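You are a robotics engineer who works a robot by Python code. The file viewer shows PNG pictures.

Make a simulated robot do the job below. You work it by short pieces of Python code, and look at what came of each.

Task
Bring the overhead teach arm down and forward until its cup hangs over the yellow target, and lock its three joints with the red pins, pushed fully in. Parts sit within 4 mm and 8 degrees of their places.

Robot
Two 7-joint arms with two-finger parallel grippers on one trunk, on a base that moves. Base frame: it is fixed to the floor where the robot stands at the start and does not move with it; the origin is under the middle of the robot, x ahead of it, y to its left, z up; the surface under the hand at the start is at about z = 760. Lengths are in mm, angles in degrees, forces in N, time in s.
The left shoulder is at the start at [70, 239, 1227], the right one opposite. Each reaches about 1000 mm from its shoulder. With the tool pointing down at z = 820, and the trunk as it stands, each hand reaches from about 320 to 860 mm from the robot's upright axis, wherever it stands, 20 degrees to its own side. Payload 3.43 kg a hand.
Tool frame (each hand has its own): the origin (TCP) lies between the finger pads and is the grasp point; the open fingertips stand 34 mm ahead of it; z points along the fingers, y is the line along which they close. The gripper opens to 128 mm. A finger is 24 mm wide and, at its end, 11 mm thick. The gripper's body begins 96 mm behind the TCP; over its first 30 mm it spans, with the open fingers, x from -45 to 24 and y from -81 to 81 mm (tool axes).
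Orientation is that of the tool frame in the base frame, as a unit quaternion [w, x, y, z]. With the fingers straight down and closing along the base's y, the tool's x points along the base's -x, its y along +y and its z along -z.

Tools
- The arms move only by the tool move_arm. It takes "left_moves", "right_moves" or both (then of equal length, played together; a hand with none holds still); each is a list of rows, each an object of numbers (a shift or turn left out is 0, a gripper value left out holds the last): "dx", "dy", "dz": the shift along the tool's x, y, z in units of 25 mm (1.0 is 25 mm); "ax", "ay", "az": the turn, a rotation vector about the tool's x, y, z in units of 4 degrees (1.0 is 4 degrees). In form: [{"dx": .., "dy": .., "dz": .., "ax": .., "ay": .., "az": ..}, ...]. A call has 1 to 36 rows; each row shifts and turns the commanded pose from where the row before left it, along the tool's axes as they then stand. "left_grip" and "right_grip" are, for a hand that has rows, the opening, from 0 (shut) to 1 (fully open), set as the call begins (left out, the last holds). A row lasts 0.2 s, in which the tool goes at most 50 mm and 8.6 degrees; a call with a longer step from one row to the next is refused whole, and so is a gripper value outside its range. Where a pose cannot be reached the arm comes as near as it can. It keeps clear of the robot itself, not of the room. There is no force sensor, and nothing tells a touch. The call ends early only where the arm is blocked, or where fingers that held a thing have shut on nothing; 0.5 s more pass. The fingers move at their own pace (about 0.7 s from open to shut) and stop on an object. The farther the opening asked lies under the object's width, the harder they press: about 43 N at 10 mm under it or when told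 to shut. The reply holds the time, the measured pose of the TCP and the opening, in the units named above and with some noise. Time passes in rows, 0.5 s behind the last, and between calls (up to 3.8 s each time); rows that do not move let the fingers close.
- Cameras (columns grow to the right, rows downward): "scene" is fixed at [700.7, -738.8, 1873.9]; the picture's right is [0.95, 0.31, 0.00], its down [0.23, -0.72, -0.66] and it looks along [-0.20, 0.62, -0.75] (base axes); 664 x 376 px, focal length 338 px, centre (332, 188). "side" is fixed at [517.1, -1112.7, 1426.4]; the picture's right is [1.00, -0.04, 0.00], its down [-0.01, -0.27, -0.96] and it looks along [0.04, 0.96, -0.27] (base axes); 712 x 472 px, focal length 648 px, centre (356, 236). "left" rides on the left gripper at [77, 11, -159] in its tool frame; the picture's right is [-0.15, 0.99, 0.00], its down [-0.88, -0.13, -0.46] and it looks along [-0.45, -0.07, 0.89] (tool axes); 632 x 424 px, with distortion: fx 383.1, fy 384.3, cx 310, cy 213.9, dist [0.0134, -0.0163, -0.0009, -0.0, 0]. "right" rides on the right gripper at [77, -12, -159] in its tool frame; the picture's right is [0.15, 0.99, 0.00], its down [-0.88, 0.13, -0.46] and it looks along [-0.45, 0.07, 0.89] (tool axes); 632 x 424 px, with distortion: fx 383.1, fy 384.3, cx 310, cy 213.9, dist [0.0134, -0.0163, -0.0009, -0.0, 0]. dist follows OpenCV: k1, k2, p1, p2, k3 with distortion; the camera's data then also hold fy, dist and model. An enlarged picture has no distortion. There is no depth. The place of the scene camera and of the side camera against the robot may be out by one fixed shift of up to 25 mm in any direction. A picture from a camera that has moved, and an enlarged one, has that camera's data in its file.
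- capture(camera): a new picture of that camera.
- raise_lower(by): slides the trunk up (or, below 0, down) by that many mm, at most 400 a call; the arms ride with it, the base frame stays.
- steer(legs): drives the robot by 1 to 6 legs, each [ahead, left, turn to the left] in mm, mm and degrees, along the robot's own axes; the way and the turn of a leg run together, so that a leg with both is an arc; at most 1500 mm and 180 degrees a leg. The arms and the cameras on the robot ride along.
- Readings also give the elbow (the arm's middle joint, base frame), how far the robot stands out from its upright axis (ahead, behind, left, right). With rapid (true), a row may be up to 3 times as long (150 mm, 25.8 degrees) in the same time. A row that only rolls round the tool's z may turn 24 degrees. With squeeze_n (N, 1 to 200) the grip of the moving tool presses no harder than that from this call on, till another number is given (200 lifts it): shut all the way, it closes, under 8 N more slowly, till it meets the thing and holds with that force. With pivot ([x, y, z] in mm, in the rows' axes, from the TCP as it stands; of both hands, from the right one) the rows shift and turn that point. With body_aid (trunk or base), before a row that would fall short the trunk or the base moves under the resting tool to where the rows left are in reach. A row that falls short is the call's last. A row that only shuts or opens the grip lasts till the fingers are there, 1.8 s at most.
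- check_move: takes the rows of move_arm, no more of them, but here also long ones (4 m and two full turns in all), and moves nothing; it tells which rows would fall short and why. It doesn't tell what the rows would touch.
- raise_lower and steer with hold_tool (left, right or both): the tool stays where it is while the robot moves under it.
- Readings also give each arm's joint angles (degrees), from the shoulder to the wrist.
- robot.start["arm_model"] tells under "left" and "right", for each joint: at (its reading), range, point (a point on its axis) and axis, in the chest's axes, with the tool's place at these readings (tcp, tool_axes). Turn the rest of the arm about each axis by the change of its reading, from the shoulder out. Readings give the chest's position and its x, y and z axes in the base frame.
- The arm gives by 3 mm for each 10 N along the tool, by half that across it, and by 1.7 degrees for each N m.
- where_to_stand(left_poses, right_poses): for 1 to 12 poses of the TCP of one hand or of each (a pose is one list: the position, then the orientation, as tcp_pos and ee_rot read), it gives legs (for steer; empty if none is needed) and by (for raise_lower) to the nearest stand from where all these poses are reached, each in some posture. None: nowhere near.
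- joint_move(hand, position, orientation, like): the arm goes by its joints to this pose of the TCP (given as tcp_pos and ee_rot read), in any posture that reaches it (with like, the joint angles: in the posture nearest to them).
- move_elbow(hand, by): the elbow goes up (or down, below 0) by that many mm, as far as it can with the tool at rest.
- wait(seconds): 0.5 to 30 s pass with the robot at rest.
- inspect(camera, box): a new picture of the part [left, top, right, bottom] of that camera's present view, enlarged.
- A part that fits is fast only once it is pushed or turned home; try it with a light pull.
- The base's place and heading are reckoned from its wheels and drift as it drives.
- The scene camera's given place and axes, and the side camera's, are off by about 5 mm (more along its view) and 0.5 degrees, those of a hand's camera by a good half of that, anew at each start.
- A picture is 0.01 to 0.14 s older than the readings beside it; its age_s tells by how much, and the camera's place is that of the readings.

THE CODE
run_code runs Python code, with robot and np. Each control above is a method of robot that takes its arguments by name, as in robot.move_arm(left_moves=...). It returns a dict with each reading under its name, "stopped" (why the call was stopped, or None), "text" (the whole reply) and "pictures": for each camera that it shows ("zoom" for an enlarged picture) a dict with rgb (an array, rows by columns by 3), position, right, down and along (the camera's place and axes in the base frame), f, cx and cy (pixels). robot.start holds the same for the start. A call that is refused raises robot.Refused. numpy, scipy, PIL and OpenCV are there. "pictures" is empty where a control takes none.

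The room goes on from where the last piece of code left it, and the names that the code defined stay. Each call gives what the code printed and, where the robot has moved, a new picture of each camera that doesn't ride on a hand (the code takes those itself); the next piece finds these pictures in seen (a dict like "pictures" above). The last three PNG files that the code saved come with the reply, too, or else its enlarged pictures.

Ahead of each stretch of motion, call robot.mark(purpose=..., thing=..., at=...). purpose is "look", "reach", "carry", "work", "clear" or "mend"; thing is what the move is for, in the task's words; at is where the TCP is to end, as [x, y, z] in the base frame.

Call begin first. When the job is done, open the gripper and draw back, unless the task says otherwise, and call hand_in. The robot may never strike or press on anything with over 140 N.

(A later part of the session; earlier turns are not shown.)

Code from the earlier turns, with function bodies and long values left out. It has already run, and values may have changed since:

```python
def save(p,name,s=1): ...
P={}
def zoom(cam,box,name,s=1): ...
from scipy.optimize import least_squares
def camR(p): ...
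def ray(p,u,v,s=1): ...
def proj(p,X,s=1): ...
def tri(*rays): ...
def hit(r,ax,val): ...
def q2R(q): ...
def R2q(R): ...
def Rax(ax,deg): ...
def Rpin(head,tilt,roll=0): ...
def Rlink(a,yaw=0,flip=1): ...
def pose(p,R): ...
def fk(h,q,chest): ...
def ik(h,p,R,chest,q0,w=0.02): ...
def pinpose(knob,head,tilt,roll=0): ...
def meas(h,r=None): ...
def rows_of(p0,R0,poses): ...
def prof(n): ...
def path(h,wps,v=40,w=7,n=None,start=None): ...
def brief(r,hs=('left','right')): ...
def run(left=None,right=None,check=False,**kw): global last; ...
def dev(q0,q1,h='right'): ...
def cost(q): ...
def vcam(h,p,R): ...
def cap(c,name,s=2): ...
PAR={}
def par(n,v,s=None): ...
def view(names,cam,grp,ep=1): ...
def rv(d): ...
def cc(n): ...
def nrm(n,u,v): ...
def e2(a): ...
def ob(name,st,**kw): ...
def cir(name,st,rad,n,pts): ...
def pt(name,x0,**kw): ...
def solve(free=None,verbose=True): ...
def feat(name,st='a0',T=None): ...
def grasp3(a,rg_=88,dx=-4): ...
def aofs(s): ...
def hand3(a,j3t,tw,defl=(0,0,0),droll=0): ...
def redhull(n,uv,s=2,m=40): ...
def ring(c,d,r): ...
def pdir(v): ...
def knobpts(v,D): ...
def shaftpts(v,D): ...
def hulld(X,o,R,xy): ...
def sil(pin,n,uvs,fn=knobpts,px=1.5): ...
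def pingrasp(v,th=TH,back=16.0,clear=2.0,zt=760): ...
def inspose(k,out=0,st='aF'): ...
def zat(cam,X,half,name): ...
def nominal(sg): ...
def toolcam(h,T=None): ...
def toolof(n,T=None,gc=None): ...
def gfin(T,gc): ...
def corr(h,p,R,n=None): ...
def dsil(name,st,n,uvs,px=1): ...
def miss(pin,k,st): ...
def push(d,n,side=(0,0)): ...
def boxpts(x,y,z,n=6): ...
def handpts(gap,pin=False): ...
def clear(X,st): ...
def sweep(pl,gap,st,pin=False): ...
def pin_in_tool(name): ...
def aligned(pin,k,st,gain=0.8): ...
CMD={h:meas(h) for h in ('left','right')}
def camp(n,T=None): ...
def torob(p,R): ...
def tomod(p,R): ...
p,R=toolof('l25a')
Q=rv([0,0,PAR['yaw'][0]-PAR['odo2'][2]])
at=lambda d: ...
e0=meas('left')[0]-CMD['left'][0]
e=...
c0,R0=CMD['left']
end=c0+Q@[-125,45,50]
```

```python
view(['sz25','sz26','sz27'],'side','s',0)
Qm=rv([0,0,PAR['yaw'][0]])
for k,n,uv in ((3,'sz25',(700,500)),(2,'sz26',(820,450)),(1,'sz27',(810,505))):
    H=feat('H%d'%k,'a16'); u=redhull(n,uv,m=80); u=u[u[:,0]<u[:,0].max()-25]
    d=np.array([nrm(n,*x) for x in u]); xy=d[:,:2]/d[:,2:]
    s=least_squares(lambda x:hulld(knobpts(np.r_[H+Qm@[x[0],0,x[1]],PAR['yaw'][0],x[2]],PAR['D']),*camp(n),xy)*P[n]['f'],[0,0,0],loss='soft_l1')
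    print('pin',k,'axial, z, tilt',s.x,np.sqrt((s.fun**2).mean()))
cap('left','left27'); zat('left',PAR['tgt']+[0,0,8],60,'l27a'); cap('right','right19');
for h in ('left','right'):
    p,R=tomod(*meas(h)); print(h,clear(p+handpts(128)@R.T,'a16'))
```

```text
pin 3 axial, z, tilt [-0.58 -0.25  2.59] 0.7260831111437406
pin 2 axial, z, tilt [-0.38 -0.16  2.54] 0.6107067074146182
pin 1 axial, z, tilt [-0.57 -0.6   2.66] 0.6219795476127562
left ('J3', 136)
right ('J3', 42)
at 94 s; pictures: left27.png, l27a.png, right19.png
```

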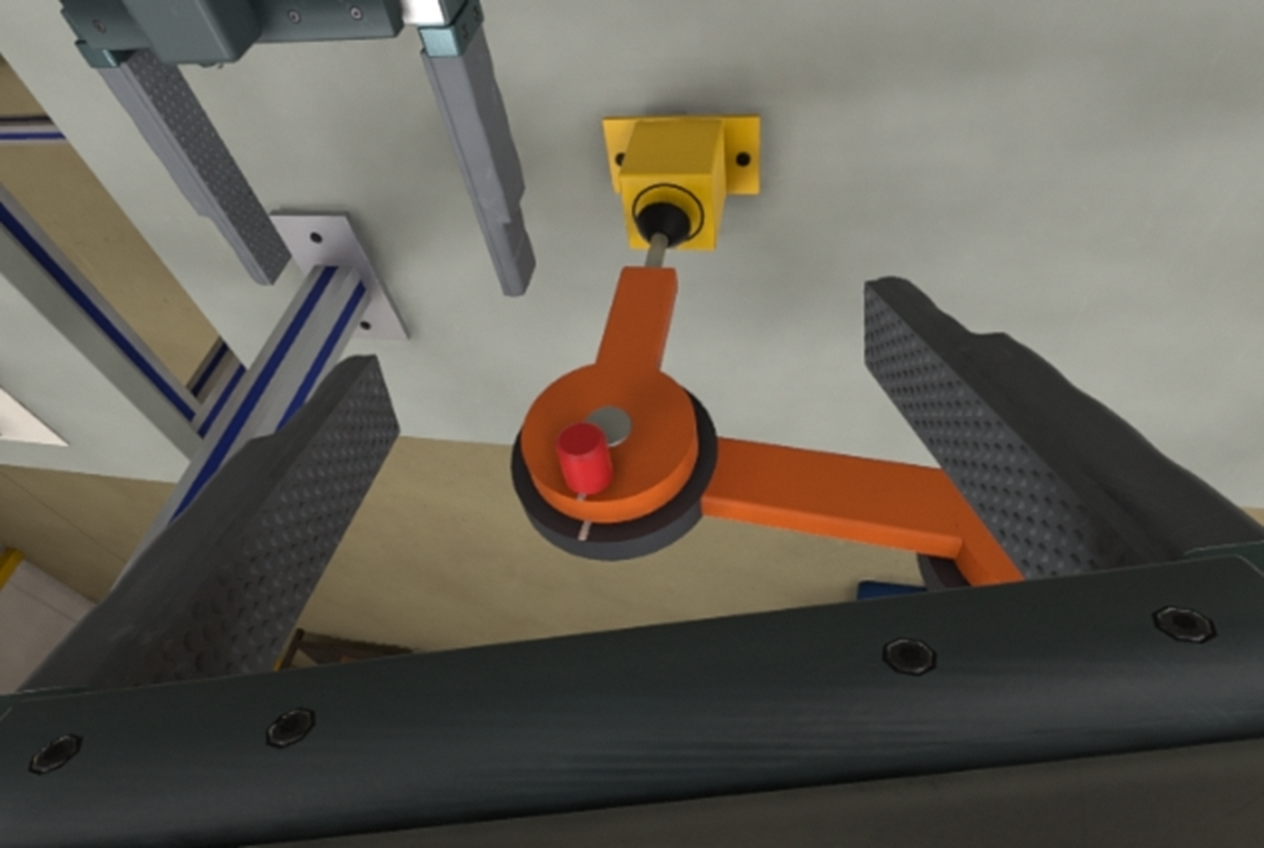

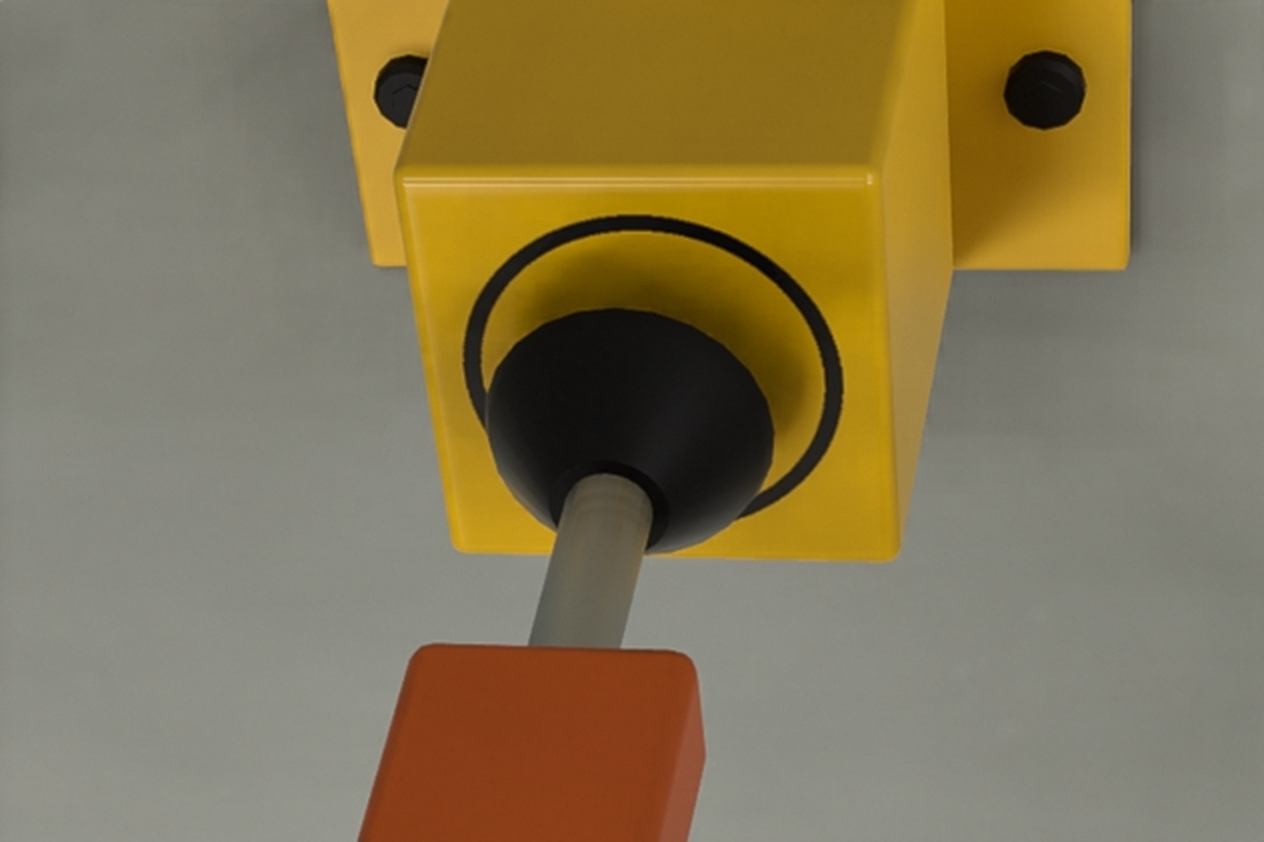

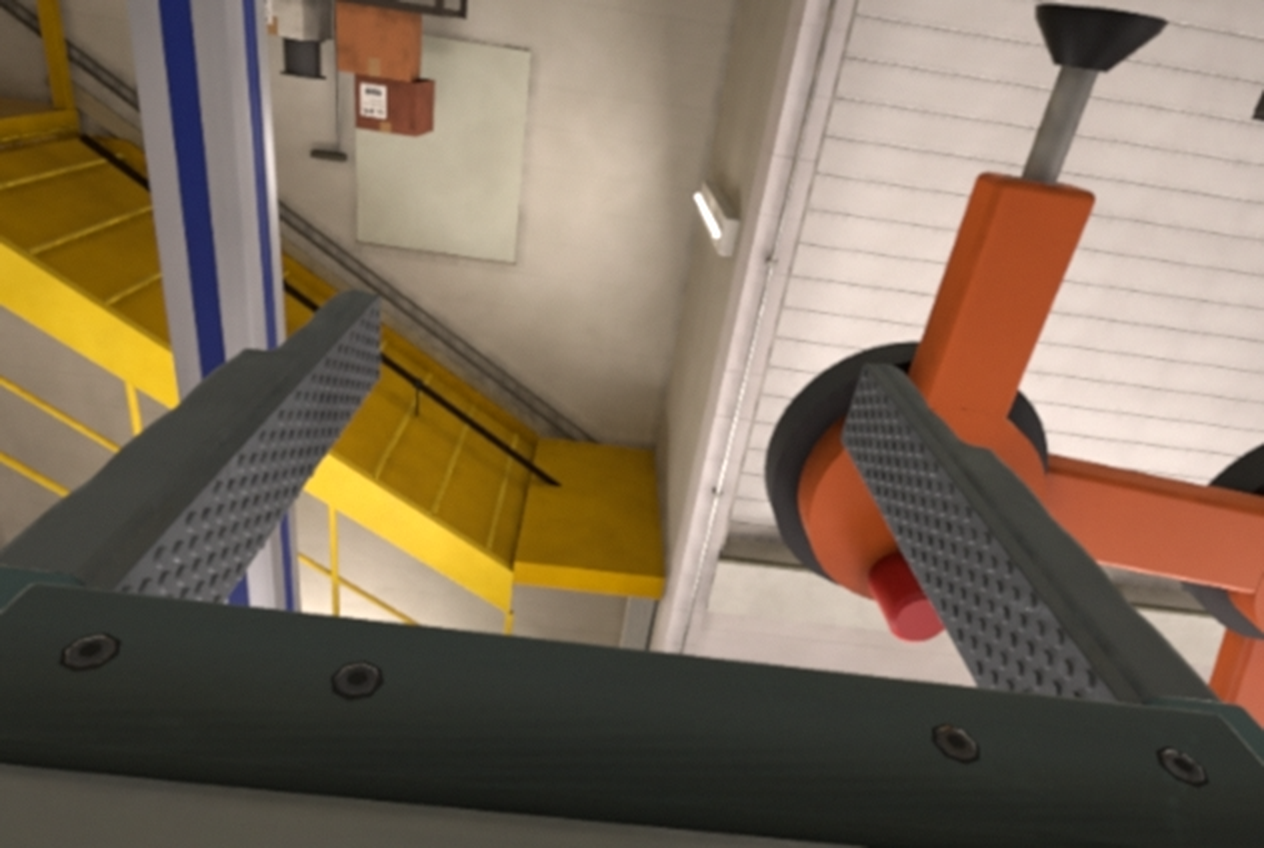

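```python
view(['l27a'],'left','l27',2); c=cc('l27a')
print('cup - target',hit(ray(c,631,428,2),2,832.6)-hit(ray(c,653,372,2),2,822.6))
r0,RR0=CMD['right']; end=r0+[-55,-55,0]
pr=path('right',[(end,RR0)],v=28); rc=run(right=pr,check=True)
if 'every row' in rc['text']:
    robot.mark(purpose='clear',thing='teach arm',at=[float(x) for x in end]); run(right=pr)
p,R=tomod(*meas('right')); print(clear(p+handpts(128)@R.T,'a16'))
zoom('side',[200,130,400,472],'sz28',2);
```

```text
cup - target [ 0.17 -0.99 10.  ]
4 rows: every row is in reach
t 95.5 stopped None chest [-221.9, -94.7, 1227.4]
  right [ 307.2 -454.7  934.4] err [ 0.5 -0.8 -1.1] [-0.    0.16  0.16] gap 127.9 q [53.9, 71.0, -109.3, 130.8, -56.7, -76.0, 119.6] elb [-26.5, -728.7, 1118.2]
('table', 69)
at 96 s; pictures: scene, side, sz28.png
```

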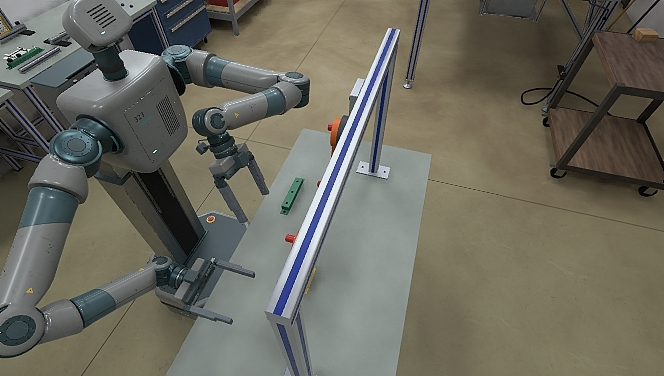

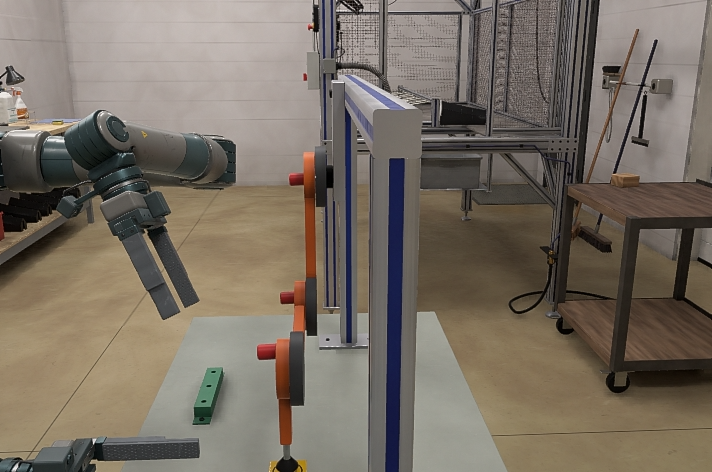

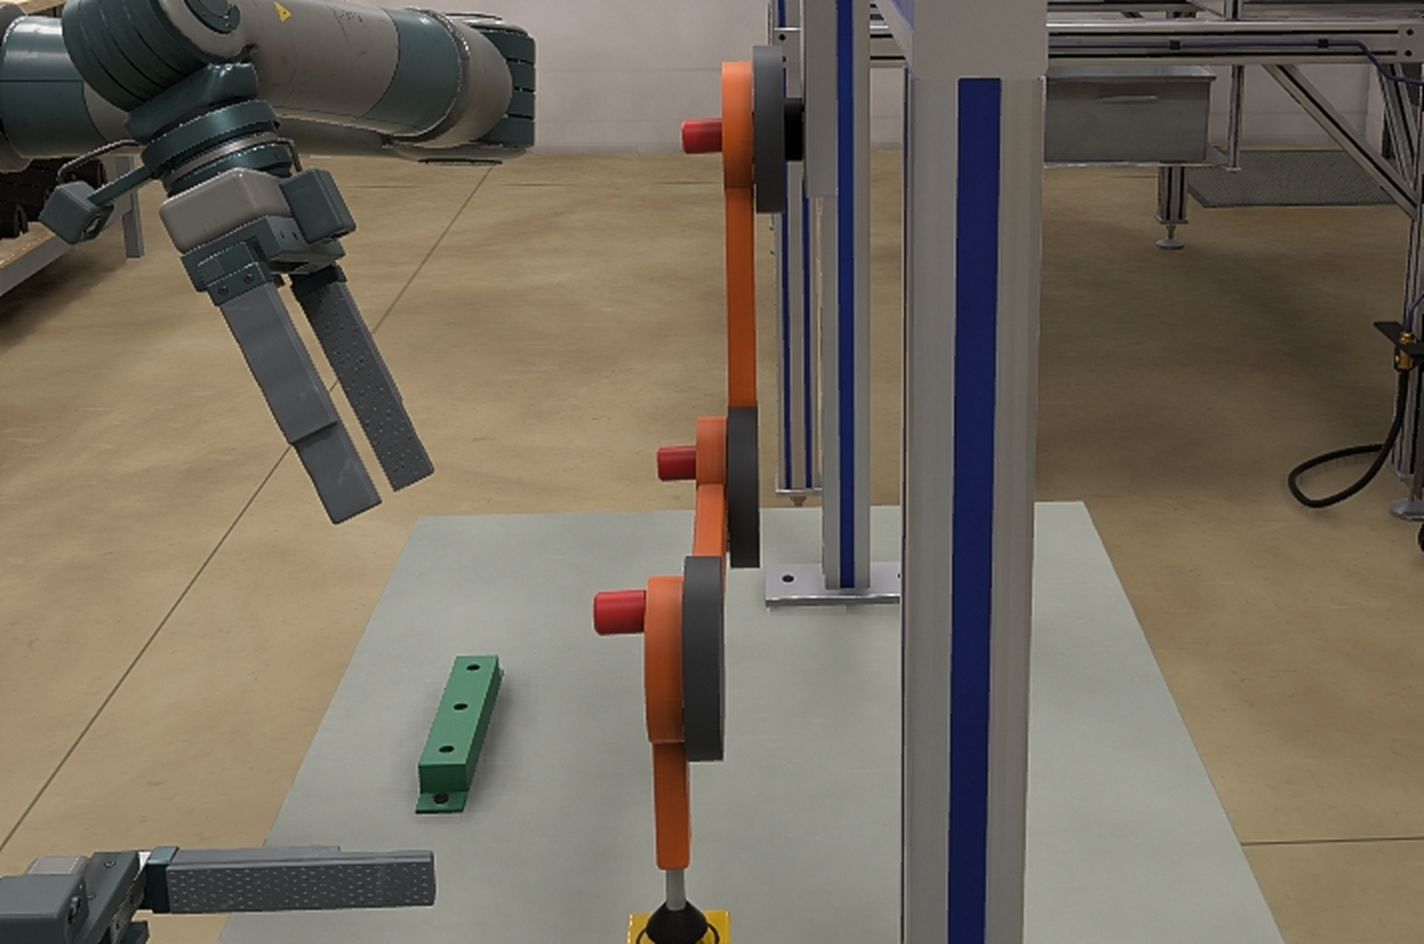

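Request:
hand_in()

```text
Handed in.
```

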